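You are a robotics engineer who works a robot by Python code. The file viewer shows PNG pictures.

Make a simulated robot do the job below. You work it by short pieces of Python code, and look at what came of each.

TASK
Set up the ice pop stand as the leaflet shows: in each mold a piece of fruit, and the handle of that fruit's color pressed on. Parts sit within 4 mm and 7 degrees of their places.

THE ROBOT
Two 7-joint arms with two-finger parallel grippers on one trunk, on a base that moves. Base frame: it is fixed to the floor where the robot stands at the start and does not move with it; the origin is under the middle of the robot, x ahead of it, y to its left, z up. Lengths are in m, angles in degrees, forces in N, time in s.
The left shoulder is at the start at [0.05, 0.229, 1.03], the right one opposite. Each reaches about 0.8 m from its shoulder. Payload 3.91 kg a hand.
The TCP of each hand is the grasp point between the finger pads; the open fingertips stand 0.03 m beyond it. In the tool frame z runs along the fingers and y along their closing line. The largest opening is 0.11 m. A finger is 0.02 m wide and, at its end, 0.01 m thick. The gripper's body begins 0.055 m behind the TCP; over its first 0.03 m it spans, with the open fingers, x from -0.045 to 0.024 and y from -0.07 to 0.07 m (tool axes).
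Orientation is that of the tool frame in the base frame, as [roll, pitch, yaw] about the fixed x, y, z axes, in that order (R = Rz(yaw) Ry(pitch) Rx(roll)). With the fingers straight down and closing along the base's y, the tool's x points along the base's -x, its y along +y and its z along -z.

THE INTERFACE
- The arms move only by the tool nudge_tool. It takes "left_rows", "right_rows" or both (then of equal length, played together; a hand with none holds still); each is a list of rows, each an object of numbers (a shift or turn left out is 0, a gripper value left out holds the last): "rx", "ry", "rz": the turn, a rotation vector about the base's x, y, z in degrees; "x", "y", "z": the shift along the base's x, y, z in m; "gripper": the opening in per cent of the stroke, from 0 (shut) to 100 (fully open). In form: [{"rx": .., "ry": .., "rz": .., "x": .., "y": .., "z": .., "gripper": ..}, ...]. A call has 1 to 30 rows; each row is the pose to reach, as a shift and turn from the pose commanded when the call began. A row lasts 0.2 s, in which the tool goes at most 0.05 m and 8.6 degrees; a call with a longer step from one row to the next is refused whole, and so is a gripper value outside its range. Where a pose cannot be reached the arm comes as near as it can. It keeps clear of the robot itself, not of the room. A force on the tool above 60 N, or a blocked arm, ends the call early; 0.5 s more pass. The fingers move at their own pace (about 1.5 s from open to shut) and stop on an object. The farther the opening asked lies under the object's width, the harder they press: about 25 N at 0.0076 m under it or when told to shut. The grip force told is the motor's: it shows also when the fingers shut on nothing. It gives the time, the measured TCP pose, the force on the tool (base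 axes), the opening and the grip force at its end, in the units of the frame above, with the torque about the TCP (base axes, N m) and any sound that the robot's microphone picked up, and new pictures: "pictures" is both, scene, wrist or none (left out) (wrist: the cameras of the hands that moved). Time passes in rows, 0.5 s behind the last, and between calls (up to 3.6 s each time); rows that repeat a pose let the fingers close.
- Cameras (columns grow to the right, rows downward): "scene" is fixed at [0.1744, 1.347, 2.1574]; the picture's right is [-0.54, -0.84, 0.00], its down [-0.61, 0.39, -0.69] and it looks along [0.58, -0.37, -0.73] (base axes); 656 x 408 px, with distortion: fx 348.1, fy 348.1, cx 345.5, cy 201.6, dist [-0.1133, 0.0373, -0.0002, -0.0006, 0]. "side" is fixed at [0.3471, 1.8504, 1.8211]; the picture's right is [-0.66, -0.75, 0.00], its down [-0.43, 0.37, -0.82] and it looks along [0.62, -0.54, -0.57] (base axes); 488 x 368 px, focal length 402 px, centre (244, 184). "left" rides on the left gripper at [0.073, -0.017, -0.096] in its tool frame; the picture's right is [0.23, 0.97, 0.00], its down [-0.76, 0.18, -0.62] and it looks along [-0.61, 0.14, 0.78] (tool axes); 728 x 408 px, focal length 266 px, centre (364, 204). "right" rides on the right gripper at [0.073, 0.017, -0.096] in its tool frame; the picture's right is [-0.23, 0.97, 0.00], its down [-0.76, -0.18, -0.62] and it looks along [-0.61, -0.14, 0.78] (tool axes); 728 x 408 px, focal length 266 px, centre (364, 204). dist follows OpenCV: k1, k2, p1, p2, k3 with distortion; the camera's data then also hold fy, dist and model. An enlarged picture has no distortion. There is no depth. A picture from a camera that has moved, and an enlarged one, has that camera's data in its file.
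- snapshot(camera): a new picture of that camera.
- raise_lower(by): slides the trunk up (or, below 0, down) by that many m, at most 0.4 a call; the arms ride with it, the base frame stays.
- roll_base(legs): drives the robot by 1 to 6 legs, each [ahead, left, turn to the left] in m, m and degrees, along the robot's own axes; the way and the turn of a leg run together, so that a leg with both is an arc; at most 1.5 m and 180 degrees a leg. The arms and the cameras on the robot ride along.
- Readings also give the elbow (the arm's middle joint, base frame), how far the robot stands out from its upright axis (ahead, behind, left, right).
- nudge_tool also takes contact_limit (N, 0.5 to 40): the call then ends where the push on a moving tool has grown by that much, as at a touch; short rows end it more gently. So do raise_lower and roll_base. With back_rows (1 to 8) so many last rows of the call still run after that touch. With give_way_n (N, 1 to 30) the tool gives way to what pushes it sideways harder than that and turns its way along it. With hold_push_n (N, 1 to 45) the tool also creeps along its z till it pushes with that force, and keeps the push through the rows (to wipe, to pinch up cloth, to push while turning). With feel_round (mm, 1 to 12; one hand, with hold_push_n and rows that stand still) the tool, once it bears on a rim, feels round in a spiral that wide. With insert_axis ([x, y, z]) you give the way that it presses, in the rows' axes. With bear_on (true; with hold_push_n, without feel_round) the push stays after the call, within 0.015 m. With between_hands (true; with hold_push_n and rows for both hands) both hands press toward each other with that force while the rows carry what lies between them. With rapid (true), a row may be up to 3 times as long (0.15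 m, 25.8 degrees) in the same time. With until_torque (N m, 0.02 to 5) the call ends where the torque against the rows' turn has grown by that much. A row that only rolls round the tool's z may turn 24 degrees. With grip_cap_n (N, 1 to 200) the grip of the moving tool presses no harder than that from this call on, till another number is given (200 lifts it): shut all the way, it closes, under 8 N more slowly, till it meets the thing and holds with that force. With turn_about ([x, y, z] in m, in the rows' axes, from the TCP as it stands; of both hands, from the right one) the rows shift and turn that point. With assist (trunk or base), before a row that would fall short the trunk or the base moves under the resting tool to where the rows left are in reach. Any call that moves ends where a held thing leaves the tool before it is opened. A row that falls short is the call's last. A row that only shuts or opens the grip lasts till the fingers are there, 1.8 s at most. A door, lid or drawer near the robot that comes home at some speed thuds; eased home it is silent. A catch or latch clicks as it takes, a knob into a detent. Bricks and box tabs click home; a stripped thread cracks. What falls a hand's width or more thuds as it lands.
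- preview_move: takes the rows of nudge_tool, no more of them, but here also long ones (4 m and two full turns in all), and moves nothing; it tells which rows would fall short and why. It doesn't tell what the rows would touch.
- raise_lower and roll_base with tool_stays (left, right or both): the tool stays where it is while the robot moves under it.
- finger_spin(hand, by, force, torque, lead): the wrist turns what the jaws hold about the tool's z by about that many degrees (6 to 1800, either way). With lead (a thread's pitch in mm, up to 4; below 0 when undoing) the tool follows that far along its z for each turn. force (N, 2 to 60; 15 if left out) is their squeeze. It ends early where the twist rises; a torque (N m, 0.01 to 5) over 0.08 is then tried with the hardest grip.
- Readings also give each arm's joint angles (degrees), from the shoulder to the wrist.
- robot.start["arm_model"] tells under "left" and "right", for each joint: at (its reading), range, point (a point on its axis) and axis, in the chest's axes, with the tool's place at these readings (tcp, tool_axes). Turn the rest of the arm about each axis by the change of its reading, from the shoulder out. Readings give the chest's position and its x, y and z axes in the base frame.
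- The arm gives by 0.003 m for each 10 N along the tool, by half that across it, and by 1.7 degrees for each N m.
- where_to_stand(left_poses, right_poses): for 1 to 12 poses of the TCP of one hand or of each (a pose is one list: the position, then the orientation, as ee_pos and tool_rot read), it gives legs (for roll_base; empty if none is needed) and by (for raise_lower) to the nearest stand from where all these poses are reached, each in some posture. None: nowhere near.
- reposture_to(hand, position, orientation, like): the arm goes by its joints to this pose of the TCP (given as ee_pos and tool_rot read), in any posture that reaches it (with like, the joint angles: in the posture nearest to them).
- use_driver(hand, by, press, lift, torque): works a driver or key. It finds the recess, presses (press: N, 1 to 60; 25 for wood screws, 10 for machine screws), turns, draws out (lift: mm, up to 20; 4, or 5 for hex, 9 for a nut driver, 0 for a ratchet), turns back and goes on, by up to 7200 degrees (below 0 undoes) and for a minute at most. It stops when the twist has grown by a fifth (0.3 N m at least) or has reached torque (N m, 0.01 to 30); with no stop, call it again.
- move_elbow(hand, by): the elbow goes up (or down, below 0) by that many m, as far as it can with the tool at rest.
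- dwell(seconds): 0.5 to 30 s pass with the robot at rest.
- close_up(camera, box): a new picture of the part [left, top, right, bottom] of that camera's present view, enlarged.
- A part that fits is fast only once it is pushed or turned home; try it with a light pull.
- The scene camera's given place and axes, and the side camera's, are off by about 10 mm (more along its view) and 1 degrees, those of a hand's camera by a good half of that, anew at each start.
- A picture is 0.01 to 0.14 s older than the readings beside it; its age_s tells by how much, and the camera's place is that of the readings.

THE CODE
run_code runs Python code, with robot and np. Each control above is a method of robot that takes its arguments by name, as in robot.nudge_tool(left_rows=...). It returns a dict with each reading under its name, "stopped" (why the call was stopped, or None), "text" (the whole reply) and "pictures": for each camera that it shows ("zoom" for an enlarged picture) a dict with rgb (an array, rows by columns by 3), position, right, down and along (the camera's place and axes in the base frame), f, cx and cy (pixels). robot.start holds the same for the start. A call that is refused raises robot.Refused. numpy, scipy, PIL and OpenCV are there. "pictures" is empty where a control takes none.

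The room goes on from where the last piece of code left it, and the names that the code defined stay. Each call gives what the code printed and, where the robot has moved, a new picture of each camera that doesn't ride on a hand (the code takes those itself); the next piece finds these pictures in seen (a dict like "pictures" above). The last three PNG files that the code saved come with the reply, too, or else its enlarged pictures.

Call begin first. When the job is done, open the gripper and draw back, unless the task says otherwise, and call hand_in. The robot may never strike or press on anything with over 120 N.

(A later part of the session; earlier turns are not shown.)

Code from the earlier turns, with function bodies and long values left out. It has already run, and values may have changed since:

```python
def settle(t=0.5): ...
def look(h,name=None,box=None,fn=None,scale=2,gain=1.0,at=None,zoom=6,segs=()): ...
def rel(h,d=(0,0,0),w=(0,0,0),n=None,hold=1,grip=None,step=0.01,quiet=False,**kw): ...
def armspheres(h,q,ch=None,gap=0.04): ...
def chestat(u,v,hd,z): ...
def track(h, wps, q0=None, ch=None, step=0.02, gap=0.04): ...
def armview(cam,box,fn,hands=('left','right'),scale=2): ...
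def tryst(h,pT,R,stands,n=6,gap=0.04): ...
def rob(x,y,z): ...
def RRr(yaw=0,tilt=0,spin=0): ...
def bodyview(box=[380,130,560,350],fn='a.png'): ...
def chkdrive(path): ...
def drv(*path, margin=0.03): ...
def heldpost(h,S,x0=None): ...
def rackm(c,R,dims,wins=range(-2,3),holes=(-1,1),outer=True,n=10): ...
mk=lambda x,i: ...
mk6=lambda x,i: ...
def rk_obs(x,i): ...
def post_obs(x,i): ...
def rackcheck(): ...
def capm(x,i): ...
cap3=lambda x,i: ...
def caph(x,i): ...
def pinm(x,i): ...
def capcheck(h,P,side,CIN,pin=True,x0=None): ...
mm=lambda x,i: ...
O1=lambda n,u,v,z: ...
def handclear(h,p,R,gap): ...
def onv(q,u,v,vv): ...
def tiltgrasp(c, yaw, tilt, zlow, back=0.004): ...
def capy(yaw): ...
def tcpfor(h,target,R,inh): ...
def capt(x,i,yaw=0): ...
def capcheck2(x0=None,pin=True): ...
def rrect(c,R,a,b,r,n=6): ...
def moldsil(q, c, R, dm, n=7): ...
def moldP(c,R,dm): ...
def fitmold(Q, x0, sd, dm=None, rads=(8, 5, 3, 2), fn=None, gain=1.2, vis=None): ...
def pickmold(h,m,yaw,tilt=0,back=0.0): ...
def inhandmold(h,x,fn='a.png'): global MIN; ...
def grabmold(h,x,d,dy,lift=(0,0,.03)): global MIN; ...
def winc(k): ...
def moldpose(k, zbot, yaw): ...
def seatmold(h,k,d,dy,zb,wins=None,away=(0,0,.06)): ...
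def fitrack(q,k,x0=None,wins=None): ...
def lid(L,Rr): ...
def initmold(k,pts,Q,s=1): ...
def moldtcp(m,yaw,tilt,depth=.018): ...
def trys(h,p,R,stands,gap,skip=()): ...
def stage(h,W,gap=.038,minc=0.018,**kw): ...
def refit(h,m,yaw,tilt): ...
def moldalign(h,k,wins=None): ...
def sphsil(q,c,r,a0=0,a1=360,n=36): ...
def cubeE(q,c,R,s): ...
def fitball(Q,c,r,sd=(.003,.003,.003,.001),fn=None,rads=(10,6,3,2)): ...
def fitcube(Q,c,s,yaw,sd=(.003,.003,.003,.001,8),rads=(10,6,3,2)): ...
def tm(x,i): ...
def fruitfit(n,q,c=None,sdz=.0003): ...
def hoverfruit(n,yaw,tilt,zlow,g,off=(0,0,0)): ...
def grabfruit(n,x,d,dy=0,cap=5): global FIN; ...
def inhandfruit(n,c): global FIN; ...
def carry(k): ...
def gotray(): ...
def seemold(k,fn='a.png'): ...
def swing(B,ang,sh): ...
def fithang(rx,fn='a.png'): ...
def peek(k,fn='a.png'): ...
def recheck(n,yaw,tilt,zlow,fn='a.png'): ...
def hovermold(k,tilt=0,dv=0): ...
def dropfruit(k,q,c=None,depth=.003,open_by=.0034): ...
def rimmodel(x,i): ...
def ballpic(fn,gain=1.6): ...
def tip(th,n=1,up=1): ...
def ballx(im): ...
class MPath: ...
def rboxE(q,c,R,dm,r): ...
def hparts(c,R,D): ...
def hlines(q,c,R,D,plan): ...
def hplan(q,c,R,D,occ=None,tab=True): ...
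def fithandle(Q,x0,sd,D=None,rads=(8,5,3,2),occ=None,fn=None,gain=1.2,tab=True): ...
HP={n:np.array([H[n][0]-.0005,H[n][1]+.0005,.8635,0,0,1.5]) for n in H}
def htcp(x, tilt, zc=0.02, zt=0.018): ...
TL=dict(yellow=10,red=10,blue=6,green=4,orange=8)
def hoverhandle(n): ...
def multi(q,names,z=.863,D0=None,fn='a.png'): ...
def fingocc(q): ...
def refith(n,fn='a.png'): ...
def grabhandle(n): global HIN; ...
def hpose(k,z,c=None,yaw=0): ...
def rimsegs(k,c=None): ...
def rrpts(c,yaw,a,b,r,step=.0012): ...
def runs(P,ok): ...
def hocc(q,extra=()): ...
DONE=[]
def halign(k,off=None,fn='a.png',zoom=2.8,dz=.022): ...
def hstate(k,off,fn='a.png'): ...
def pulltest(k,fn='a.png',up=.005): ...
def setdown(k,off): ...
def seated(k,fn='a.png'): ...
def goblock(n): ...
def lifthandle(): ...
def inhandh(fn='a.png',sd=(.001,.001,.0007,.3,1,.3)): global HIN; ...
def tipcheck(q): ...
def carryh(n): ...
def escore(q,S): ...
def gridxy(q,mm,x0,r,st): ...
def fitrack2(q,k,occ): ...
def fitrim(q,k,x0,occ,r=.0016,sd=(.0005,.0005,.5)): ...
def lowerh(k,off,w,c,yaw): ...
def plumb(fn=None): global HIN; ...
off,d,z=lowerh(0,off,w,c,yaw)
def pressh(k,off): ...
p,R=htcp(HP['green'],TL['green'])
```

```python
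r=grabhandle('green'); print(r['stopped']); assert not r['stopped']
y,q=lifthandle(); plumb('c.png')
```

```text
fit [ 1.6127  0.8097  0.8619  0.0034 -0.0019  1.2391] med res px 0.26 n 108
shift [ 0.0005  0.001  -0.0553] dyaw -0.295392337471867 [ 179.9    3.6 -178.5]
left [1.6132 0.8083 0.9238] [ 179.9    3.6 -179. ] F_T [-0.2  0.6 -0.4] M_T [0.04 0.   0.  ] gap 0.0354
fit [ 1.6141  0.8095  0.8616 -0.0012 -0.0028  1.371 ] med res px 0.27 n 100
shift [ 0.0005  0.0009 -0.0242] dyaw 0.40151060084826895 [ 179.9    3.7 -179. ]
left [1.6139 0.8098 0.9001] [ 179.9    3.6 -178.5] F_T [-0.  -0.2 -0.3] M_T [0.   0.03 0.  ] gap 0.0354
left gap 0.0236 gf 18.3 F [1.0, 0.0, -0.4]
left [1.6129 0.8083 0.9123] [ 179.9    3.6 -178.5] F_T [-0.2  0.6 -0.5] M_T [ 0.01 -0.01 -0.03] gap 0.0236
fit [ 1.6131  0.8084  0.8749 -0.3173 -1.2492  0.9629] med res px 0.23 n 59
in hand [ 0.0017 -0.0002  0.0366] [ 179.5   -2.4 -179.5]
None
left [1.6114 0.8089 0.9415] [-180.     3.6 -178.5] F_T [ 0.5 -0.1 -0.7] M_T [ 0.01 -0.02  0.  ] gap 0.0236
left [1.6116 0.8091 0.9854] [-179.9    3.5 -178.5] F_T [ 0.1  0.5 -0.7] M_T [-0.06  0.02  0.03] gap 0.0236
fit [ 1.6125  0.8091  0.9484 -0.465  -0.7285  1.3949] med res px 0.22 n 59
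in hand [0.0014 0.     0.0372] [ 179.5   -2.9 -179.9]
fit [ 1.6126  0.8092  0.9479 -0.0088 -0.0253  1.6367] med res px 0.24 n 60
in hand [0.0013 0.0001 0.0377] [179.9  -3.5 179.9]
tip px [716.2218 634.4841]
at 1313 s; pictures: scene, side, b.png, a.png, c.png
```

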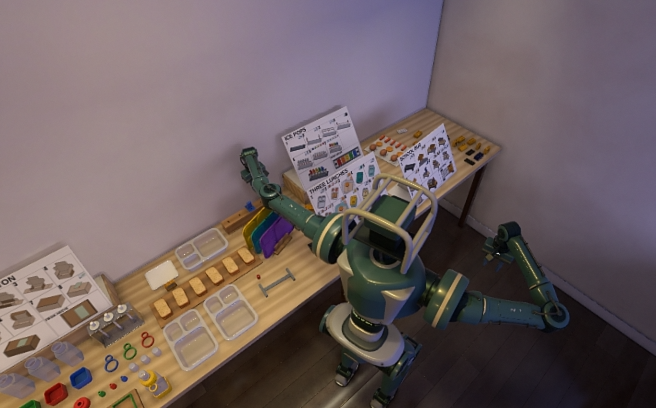

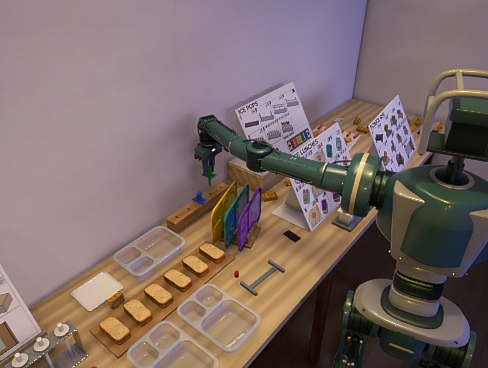

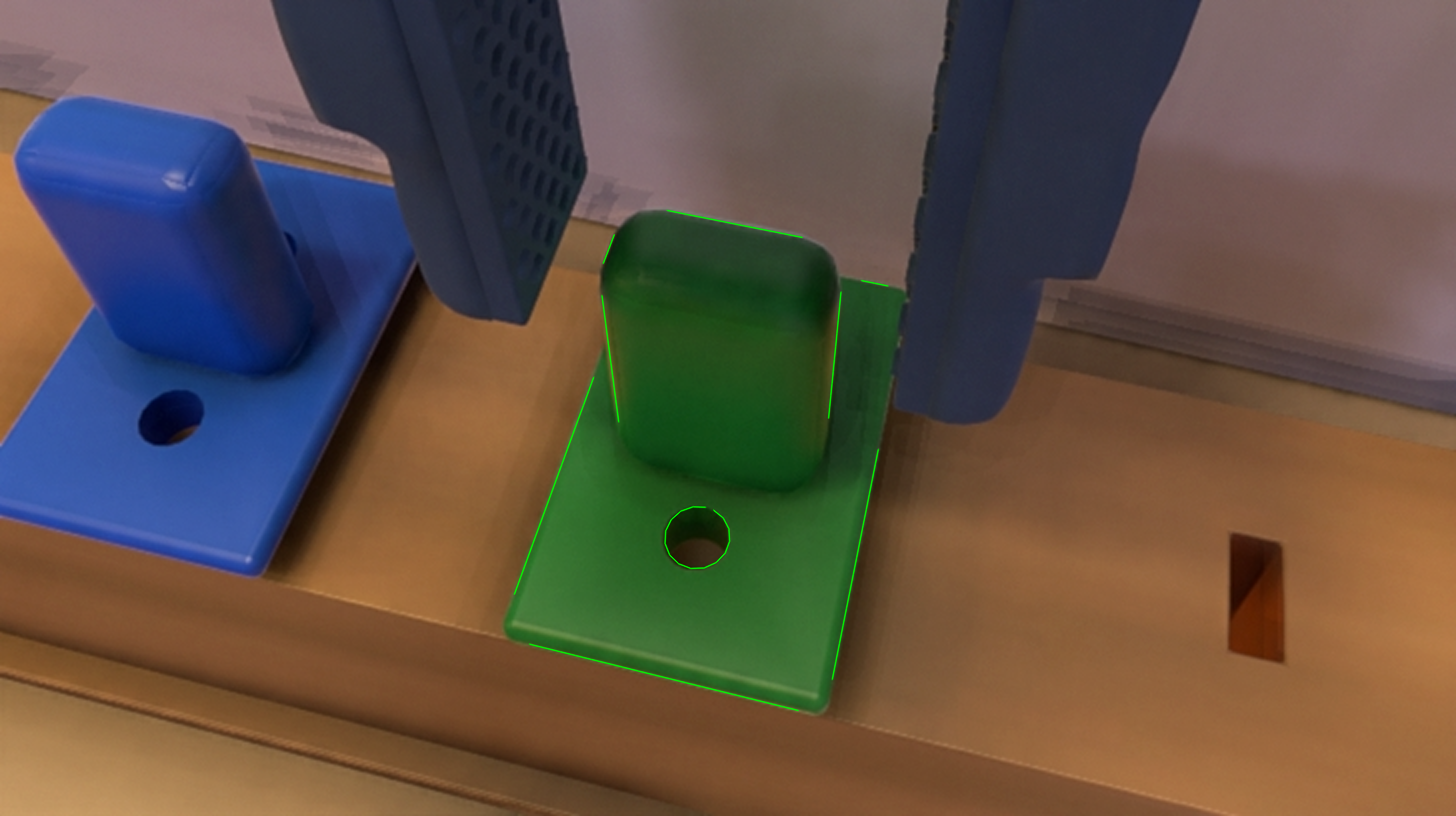

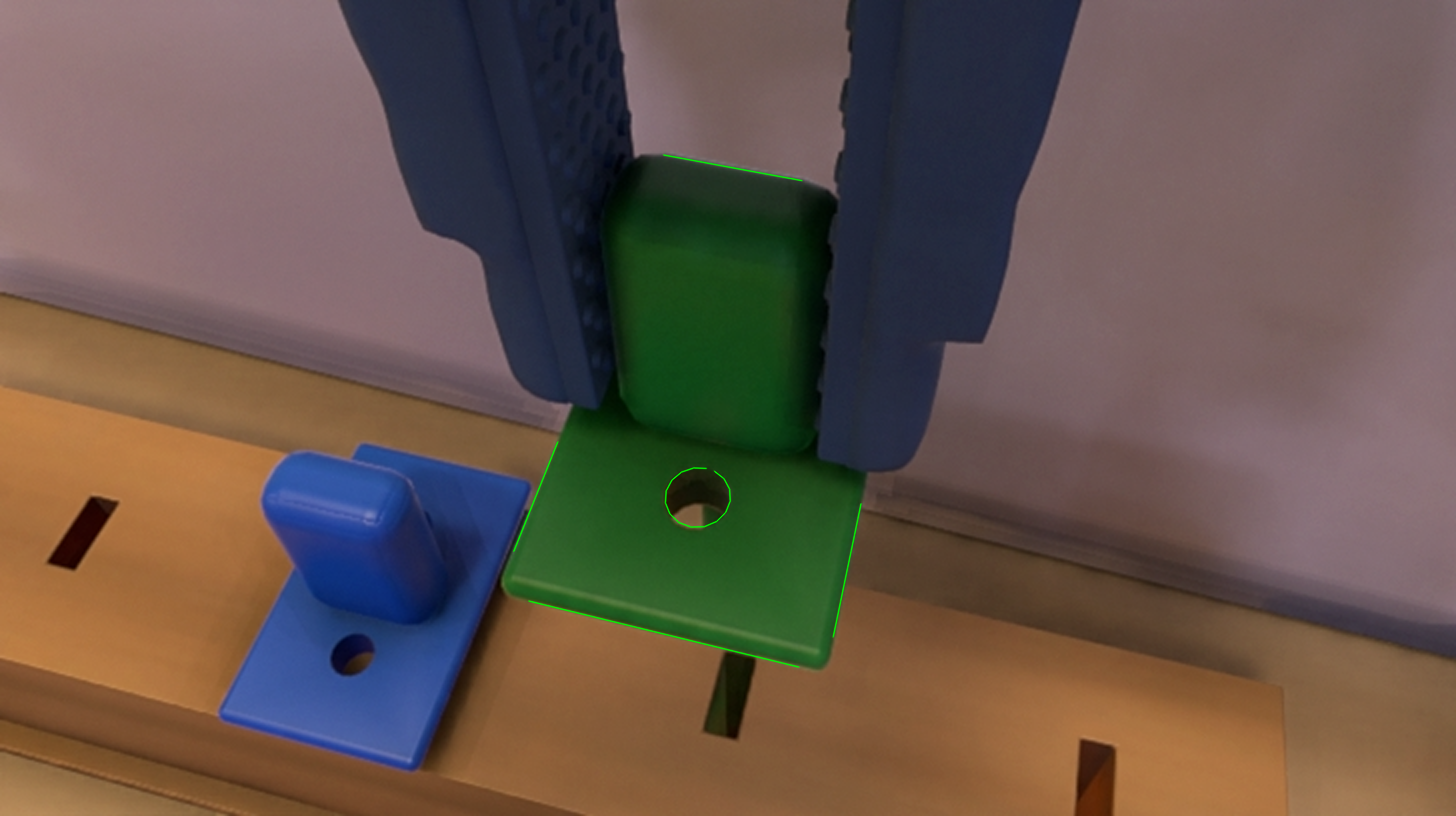

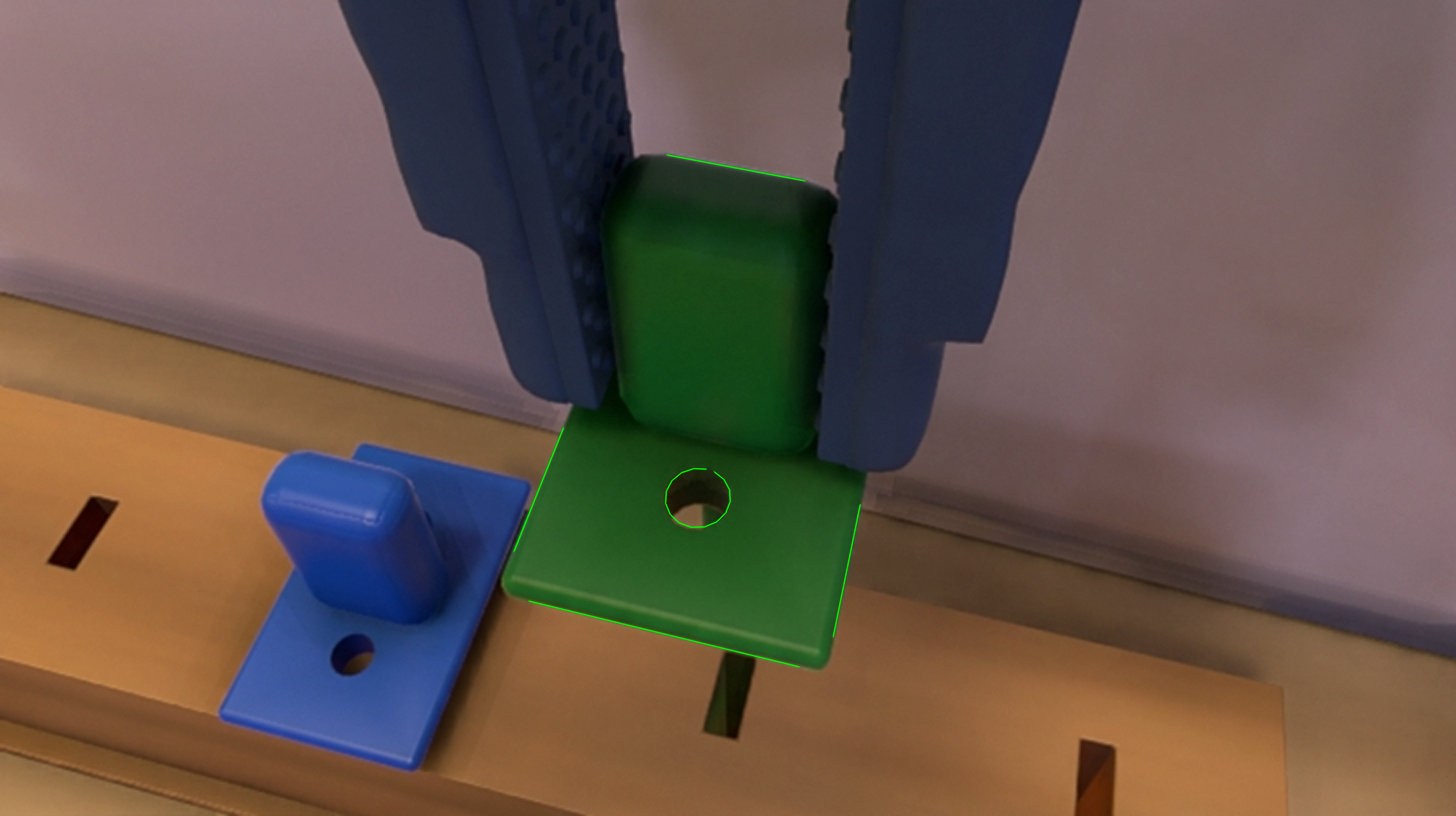

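```python
carryh('green'); k=-1; off,w,c,yaw=halign(k,fn='a.png')
```

```text
left clear [(0.068, 'wallB', 'hand'), (0.131, 'ice', 'hand'), (0.138, 'lids', 'finger'), (0.174, 'handles', 'finger')]
   q [70.0, 99.7, -49.9, 52.6, 75.3, -99.4, 29.2] z 1.1795
left clear [(0.103, 'lids', 'finger'), (0.134, 'lunch', 'hand'), (0.199, 'ice', 'hand'), (0.206, 'wallB', 'hand')]
   q [78.1, 123.4, -65.8, 98.2, 90.4, -97.0, 53.2] z 1.1797
drive worst (0.089, 'lunch', 'finger', 'left')
baseT (array([0.4606, 0.8286]), -76.80000000000001) stands [0.428, 0.295, 0.699, 0.576] chest z 1.1808
baseT (array([0.4676, 0.5637]), -76.5) stands [0.428, 0.295, 0.699, 0.576] chest z 1.1808
left clear [(0.142, 'stand', 'finger'), (0.157, 'bus', 'hand'), (0.178, 'lunch', 'finger'), (0.395, 'ice', 'finger')]
   q [72.6, 103.1, -61.1, 96.7, 92.1, -100.0, 71.0] z 1.1808
left clear [(0.08, 'stand', 'finger'), (0.133, 'bus', 'hand'), (0.148, 'lunch', 'finger'), (0.375, 'ice', 'finger')]
   q [68.2, 103.9, -69.1, 98.4, 91.6, -88.4, 72.5] z 1.1808
fit [ 1.1124  0.4554  0.2539 -0.0005] med res px 0.30 n 96
fit [1.1131 0.4104 0.4481] med res px 0.25 n 95
rim-window mm [0.5625 0.968  0.1942] need mm [1.7385 1.7805] dyaw -0.01 plate z 0.9777 axis [ 0.118  -0.3385]
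at 1327 s; pictures: scene, side, a.png
```

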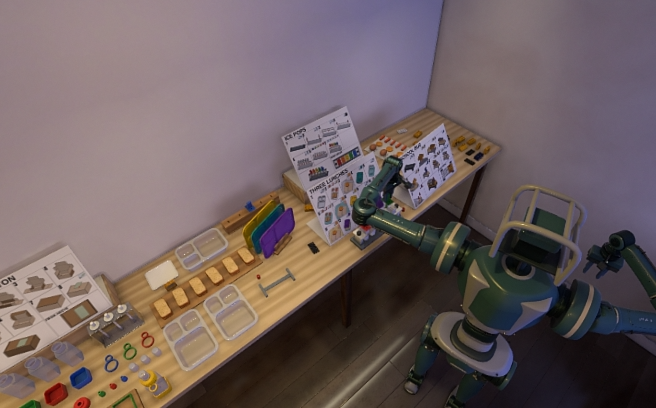

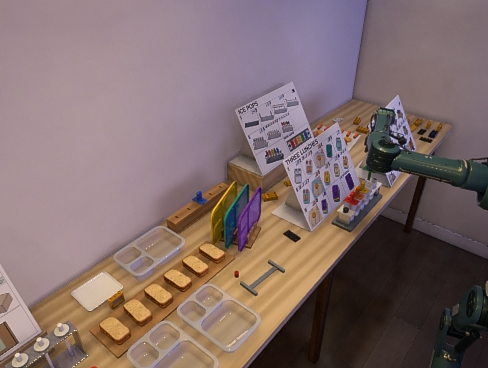

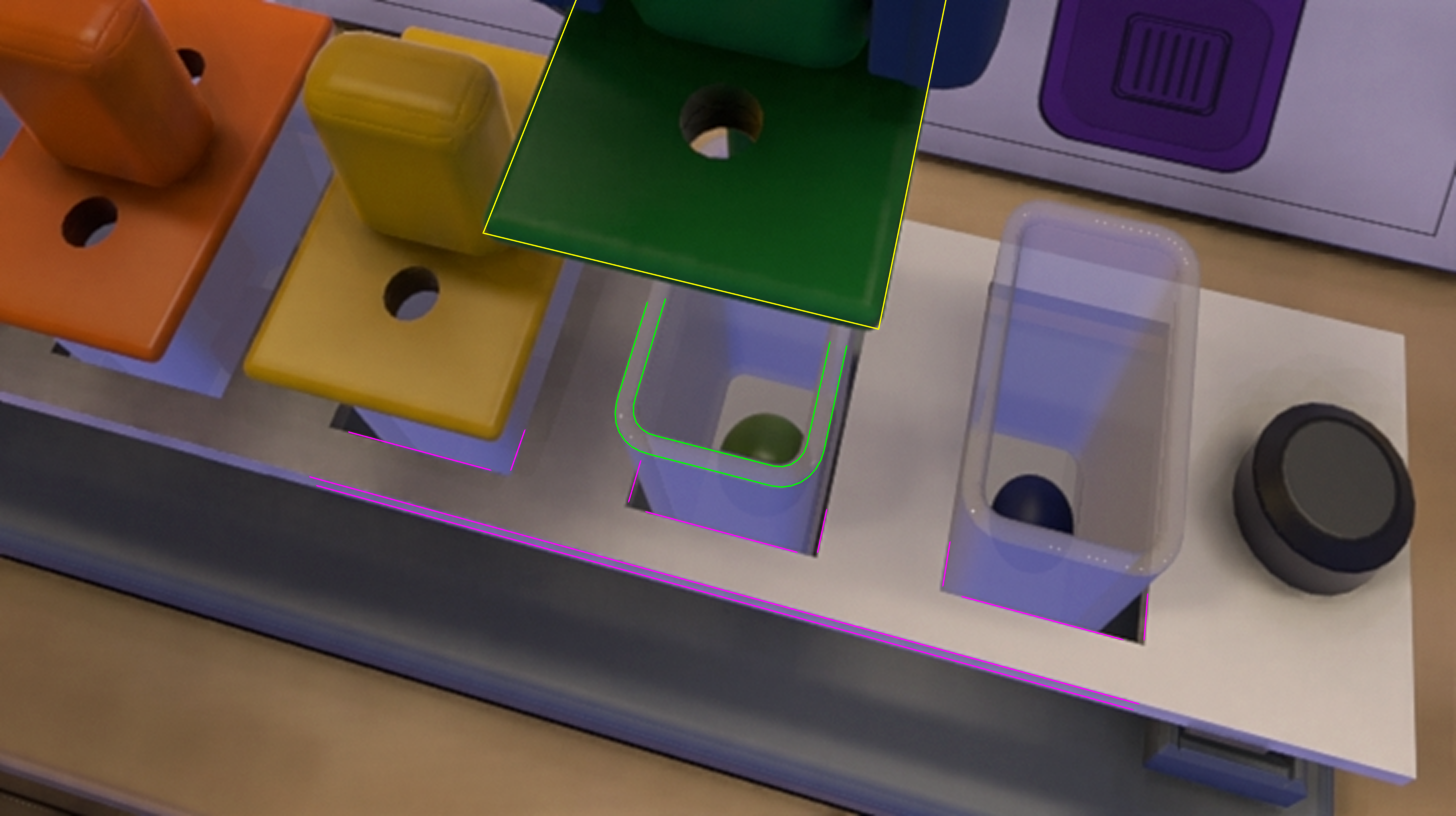

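```python
off,d,z=lowerh(k,off,w,c,yaw); print(off,d,z)
```

```text
left [1.1139 0.4119 0.9633] [ 179.5    3.4 -179.8] F_T [ 0.1 -0.3  0.5] M_T [-0.01 -0.04 -0.01] gap 0.0236
fit [ 1.1122  0.4561  0.2796 -0.0006] med res px 0.29 n 94
fit [1.113  0.4111 0.4112] med res px 0.45 n 46
rim-window mm [0.5324 0.9874 0.1316] need mm [-1.5246 -1.4074] dyaw -0.09 plate z 0.9264 axis [ 0.1549 -0.3799]
left [1.1111 0.4103 0.9458] [ 179.6    3.4 -179.8] F_T [ 0.4  0.2 -0.8] M_T [-0.04  0.01  0.02] gap 0.0236
fit [ 1.1122  0.4557  0.1579 -0.0003] med res px 0.26 n 76
need mm [1.2714 0.3925] plate z 0.9088 F [ 0.9  0.4 -1.2] M [ 0.008 -0.011  0.02 ]
STOPPED: stopped in row 9 (left hand): the force on the tool changed by as much as was asked; the commanded pose now lies on the row's line, as far along as the tool got
left [1.1132 0.4102 0.9401] [ 179.6    3.5 -179.6] F_T [ 0.7 -0.3 -0.1] M_T [-0.02 -0.06 -0.03] gap 0.0236
fit [ 1.1127  0.4563  0.3341 -0.0005] med res px 0.34 n 70
need mm [-0.7803 -0.2498] plate z 0.9029 F [-0.5 -0.2 -0.9] M [-0.016 -0.038  0.01 ]
[0.0005 0.001  0.1629] [-0.0008 -0.0002] 0.9029290863874602
at 1337 s; pictures: scene, side, b.png, a.png
```

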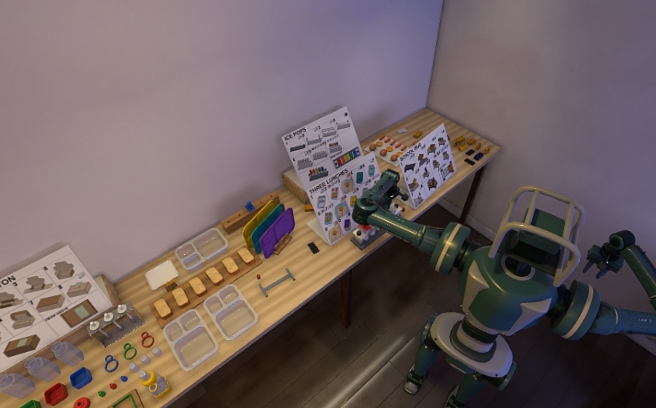

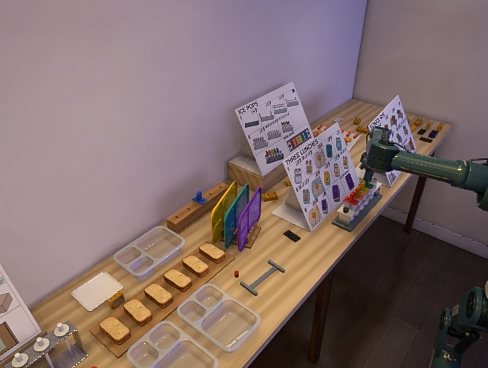

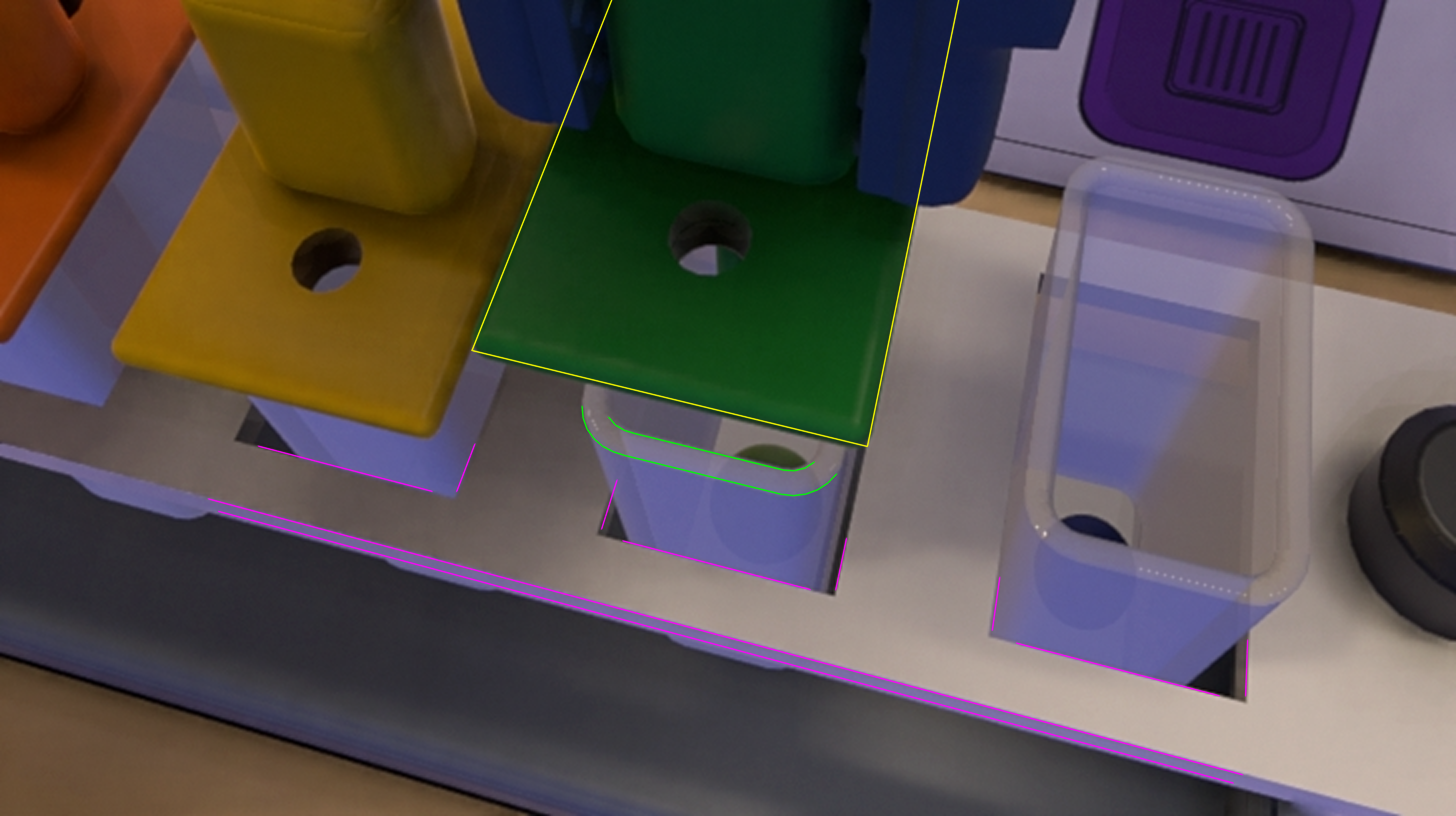

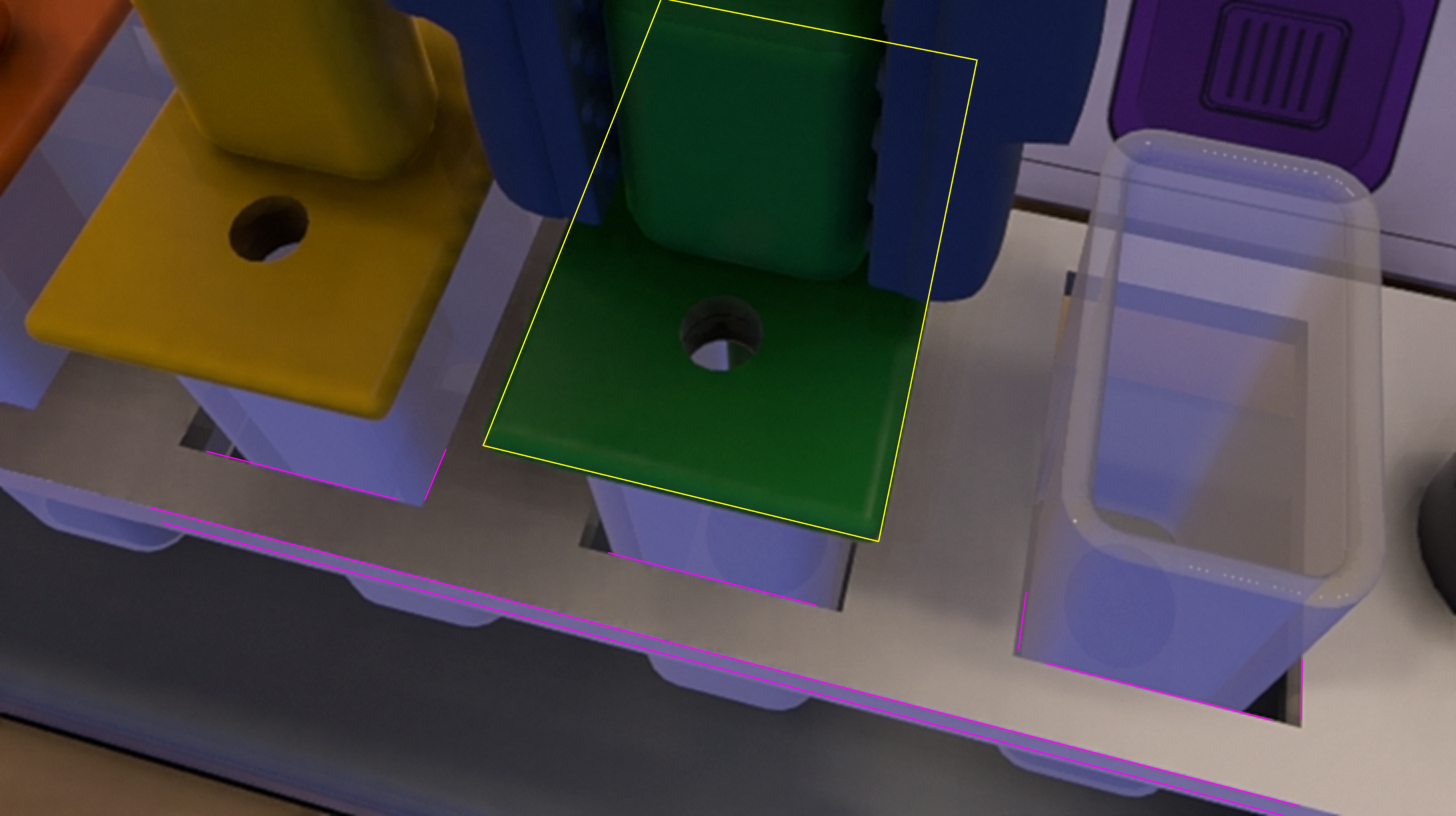

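```python
pressh(k,off)
```

```text
STOPPED: stopped in row 17 (left hand): the force on the tool changed by as much as was asked; the commanded pose now lies on the row's line, as far along as the tool got
left [1.1135 0.4107 0.9397] [ 179.5    3.6 -179.7] F_T [-0.2  0.2  2.7] M_T [ 0.05  0.01 -0.02] gap 0.0236
fit [ 1.1127  0.4564  0.2673 -0.0011] med res px 0.30 n 70
need mm [-0.3115  0.335 ] plate z 0.9029 F [0.9 0.7 4.6] M [-0.021 -0.067  0.04 ]
left [1.1134 0.4102 0.9426] [ 179.7    3.5 -179.8] F_T [-0.2 -0.2 -0.3] M_T [-0.02  0.01  0.04] gap 0.0236
at 1344 s; pictures: scene, side, a.png
```

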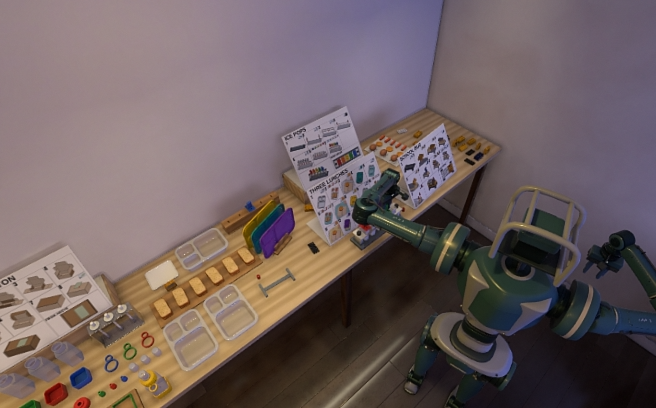

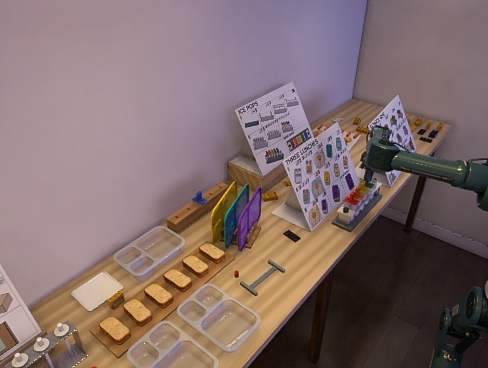

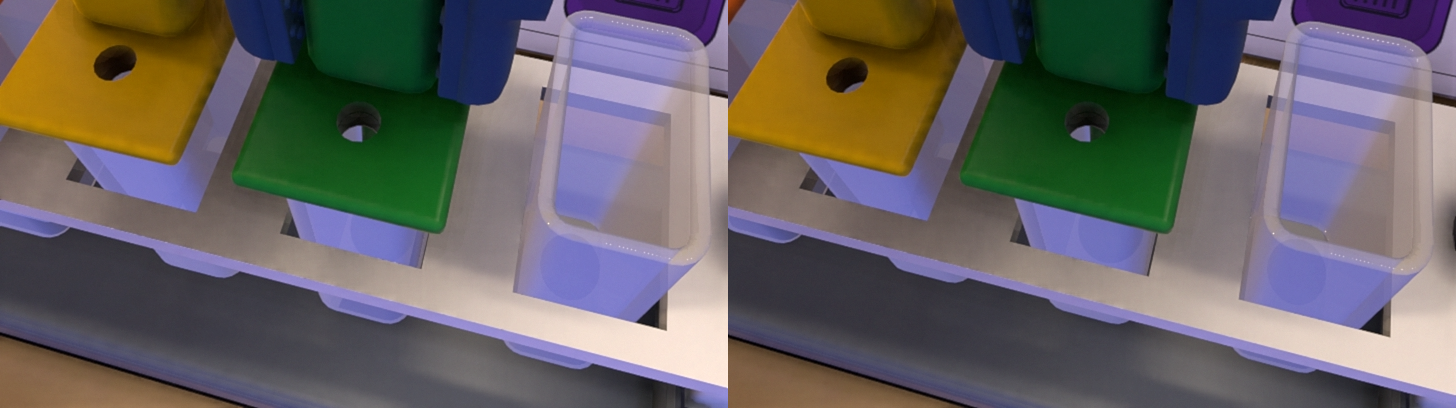

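```python
setdown(k,np.array([.0003,0,0])); seated(k,'b.png'); DONE.append(k); print(DONE)
```

```text
fit [ 1.1131  0.4559  0.258  -0.0012] med res px 0.33 n 80
need mm [-0.9435 -0.6659] plate z 0.9063 F [-0.3 -0.4 -1. ] M [0.021 0.007 0.01 ]
STOPPED: stopped in row 10 (left hand): the force on the tool changed by as much as was asked; the commanded pose now lies on the row's line, as far along as the tool got
left [1.1125 0.4097 0.9404] [ 179.6    3.4 -179.7] F_T [ 0.1 -0.2 -0.1] M_T [ 0.   -0.03  0.02] gap 0.0236
left gap 0.0336 gf 0.1 F [0.0, 0.6, 0.5]
left [1.1119 0.4109 0.9902] [ 179.6    3.4 -179.7] F_T [ 0.2  0.7 -0.3] M_T [-0.01 -0.03  0.02] gap 0.0336
fit [ 1.1118  0.4571  0.3393 -0.0007] med res px 0.26 n 86
fit [ 1.1122  0.4114  0.9032 -0.1123 -0.3418  0.5006] med res px 0.15 n 102
handle - window mm [0.2 0.4] z 0.9032 tilt [-0.1 -0.3] yaw 0.2
[2, 1, 0, -1]
at 1351 s; pictures: scene, side, b.png
```

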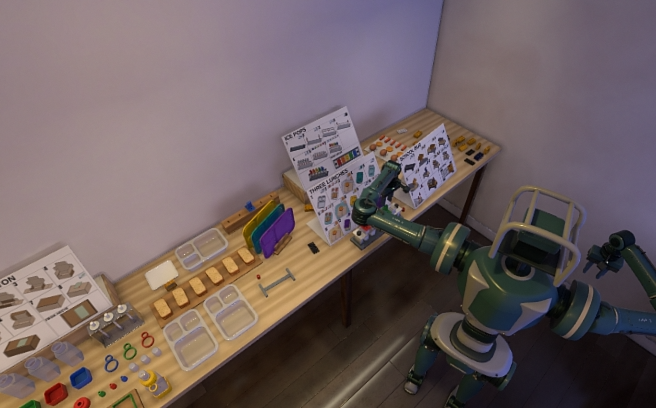

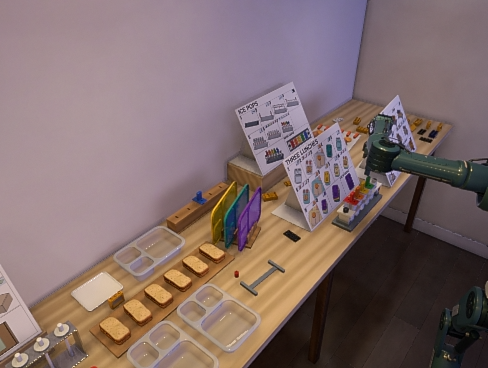

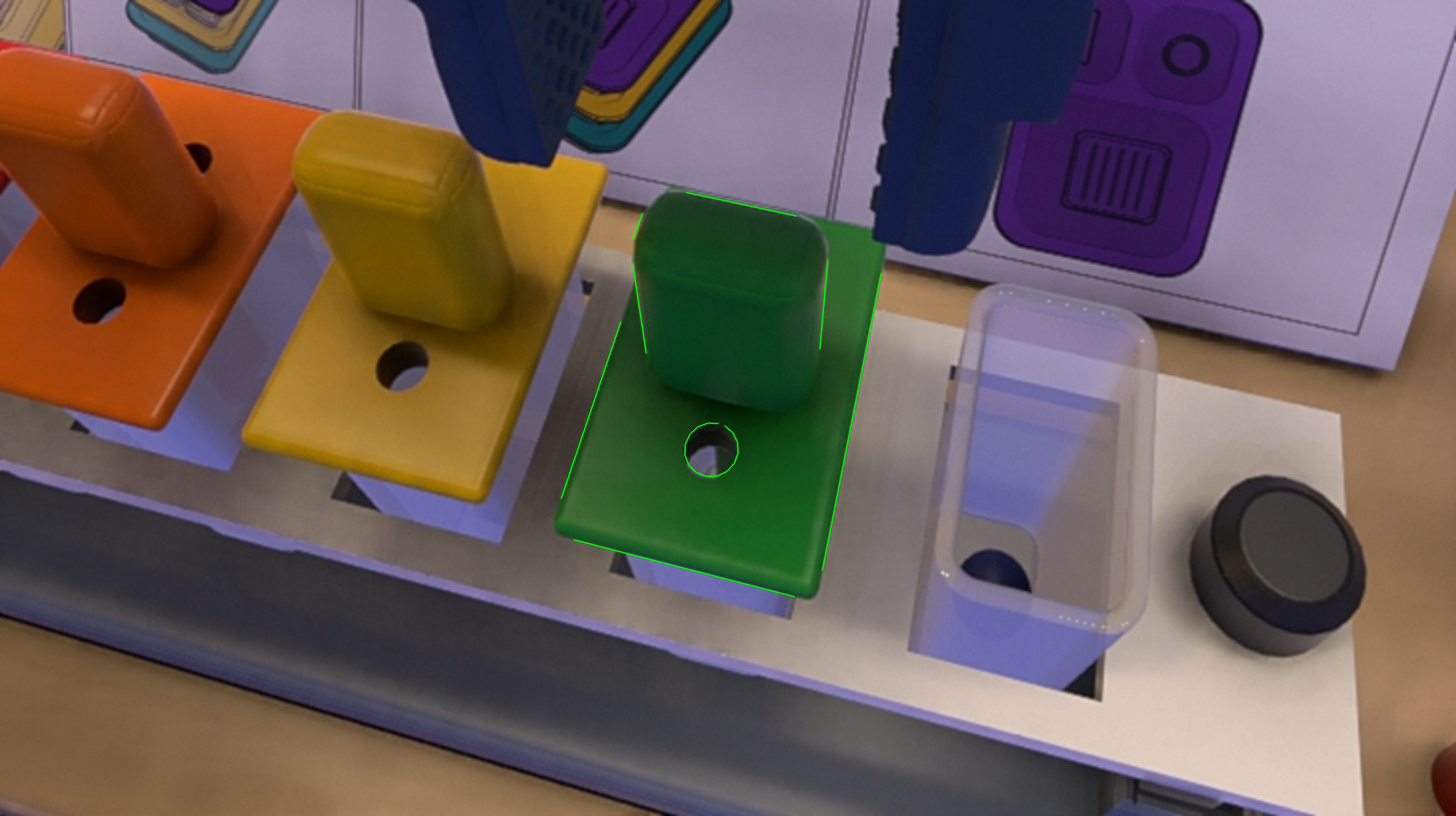

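```python
goblock('blue'); hoverhandle('blue'); x,d,dy=refith('blue')
```

```text
left clear [(0.125, 'stand', 'finger'), (0.152, 'bus', 'hand'), (0.169, 'lunch', 'finger'), (0.387, 'ice', 'finger')]
   q [66.8, 105.7, -59.9, 102.7, 88.0, -93.7, 74.7] z 1.1764
left clear [(0.17, 'lunch', 'finger'), (0.172, 'stand', 'finger'), (0.29, 'bus', 'hand'), (0.309, 'lids', 'finger')]
   q [73.9, 127.8, -63.7, 101.8, 94.5, -94.9, 52.9] z 1.1756
drive worst (0.106, 'lids', 'finger', 'left')
baseT (array([0.4658, 0.8937]), -77.10000000000001) stands [0.429, 0.295, 0.685, 0.576] chest z 1.1763
baseT (array([0.7697, 0.891 ]), -76.7) stands [0.428, 0.295, 0.684, 0.576] chest z 1.1763
 track left err 0.0 worst (0.024, 'handles', 'finger') end q [ 62.  94. -76.  39. 100. -77.  24.] elbow [1.3064 0.9663 1.1807] end [(0.024, 'handles', 'finger'), (0.04, 'wallB', 'hand'), (0.067, 'lids', 'hand')]
left clear [(0.086, 'wallB', 'hand'), (0.111, 'lids', 'finger'), (0.141, 'handles', 'finger'), (0.19, 'ice', 'hand')]
   q [67.2, 106.9, -62.1, 63.5, 87.2, -90.2, 34.9] z 1.1763
left T [1.6132 0.875  1.0121] rpyT [-179.7    6.  -178.4] F [-1.3, -0.5, 0.6] gap 0.0353 gf 0.0 q [65.8, 93.5, -62.5, 37.9, 86.1, -87.6, 23.0] elbT [1.3059 0.9652 1.1863]
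   err mm 4.6 deg 0.3
left clear [(0.037, 'wallB', 'hand'), (0.08, 'handles', 'finger'), (0.122, 'lids', 'finger'), (0.186, 'ice', 'hand')]
   q [65.8, 93.5, -62.5, 37.9, 86.1, -87.6, 23.0] z 1.1763
left clear [(0.024, 'handles', 'finger'), (0.042, 'wallB', 'hand'), (0.067, 'lids', 'hand'), (0.168, 'lbox', 'finger')]
   q [59.4, 94.3, -74.9, 40.8, 100.8, -76.2, 24.5] z 1.1763
fit [ 1.6114  0.8729  0.8636 -0.0003  0.0006  1.4093] med res px 0.24 n 109
shift [ 0.0014  0.0006 -0.0537] dyaw -0.12506283484617597 [-179.8    6.  -178.5]
at 1365 s; pictures: scene, side, a.png
```

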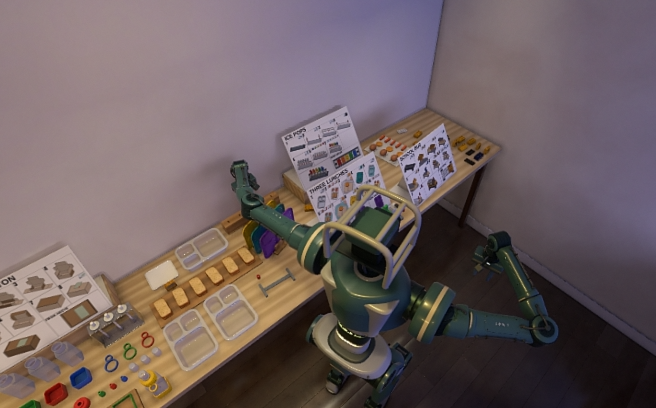

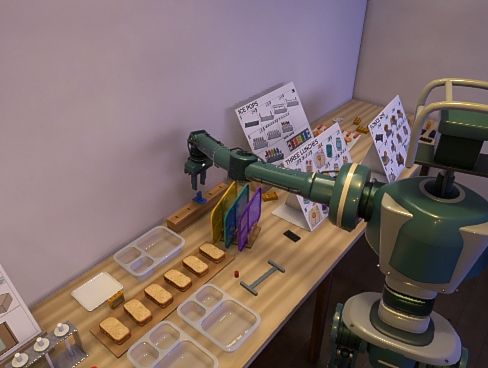

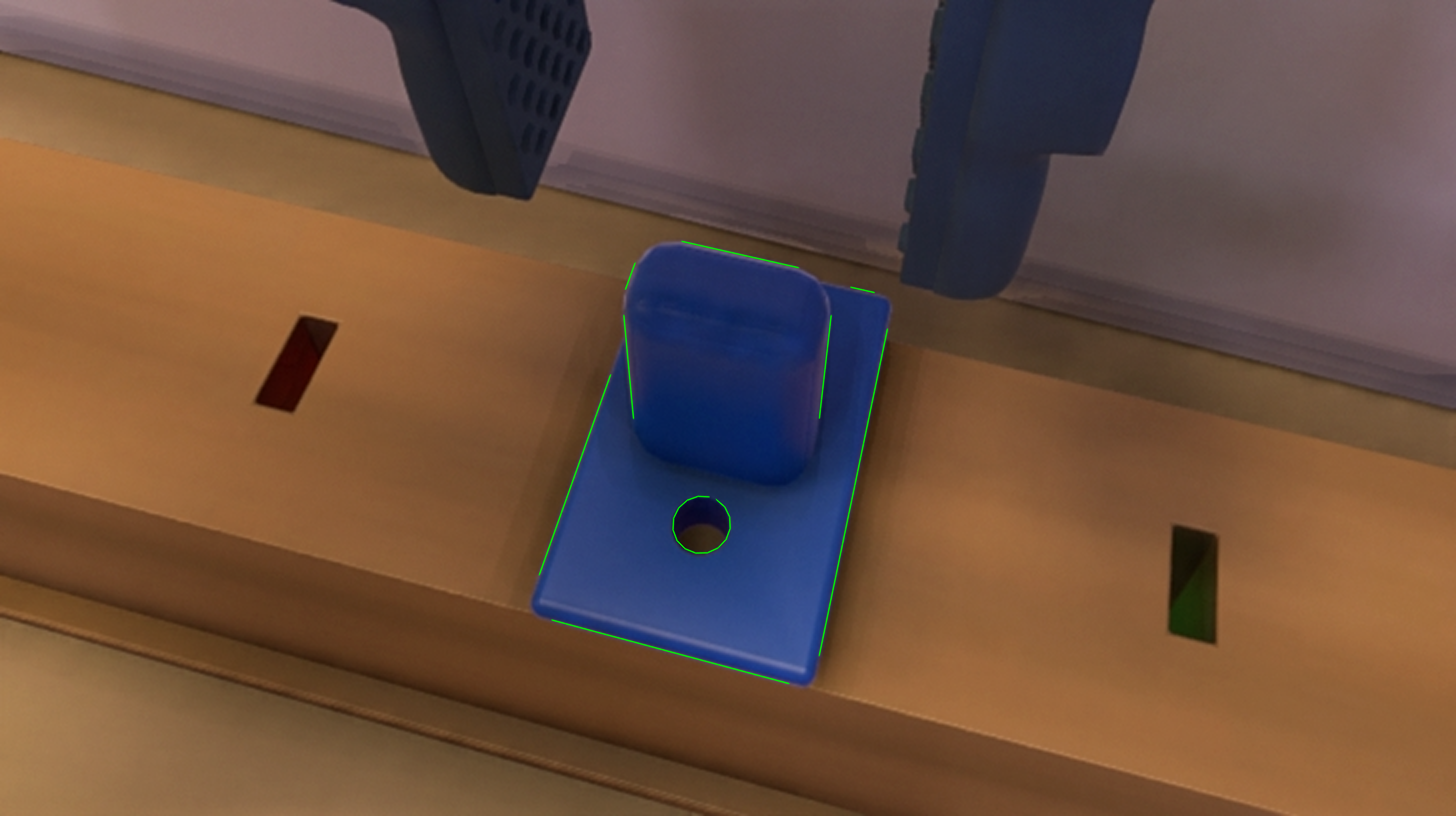

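```python
r=grabhandle('blue'); print(r['stopped']); assert not r['stopped']
y,q=lifthandle(); plumb('a.png')
```

```text
fit [ 1.6114  0.8729  0.8637 -0.0003  0.0006  1.4365] med res px 0.24 n 109
shift [ 0.0014  0.0006 -0.0537] dyaw -0.09794892685169998 [-179.8    6.  -178.5]
left [1.6104 0.8715 0.9248] [ 179.8    6.2 -178.9] F_T [0.6 0.3 0.2] M_T [-0.05 -0.01  0.01] gap 0.0353
fit [ 1.612   0.8735  0.8624  0.0048 -0.0024  1.2864] med res px 0.42 n 102
shift [ 0.0006  0.0021 -0.0243] dyaw 0.24687395386877142 [ 179.8    6.3 -179. ]
left [1.6093 0.8746 0.9006] [ 179.9    6.3 -178.5] F_T [-0.6 -0.2 -0.1] M_T [ 0.01 -0.    0.02] gap 0.0353
left gap 0.0234 gf 18.6 F [0.9, 0.3, 0.2]
left [1.6107 0.8736 0.9129] [ 179.9    6.3 -178.5] F_T [-0.2 -0.6 -0.7] M_T [-0.   -0.01  0.  ] gap 0.0234
fit [ 1.6114  0.8734  0.8764 -0.3528 -2.8401  1.5151] med res px 0.19 n 58
in hand [ 0.0028 -0.0003  0.0359] [ 179.5   -3.5 -180. ]
None
left [1.6101 0.8731 0.9428] [ 179.9    6.3 -178.5] F_T [ 0.  -0.5 -0.5] M_T [-0.    0.04 -0.03] gap 0.0234
left [1.6101 0.8752 0.9877] [ 179.8    6.4 -178.5] F_T [0.  0.2 0.1] M_T [0.   0.01 0.03] gap 0.0234
fit [ 1.6114  0.8746  0.9507 -0.4482 -1.3986  1.7061] med res px 0.23 n 60
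in hand [ 0.0023 -0.0001  0.0375] [179.4  -5.  179.8]
fit [ 1.6117  0.8747  0.9498  0.0143 -0.0473  1.8665] med res px 0.25 n 61
in hand [0.0021 0.     0.0384] [179.9  -6.3 179.7]
tip px [711.3016 652.5608]
at 1378 s; pictures: scene, side, b.png, a.png
```

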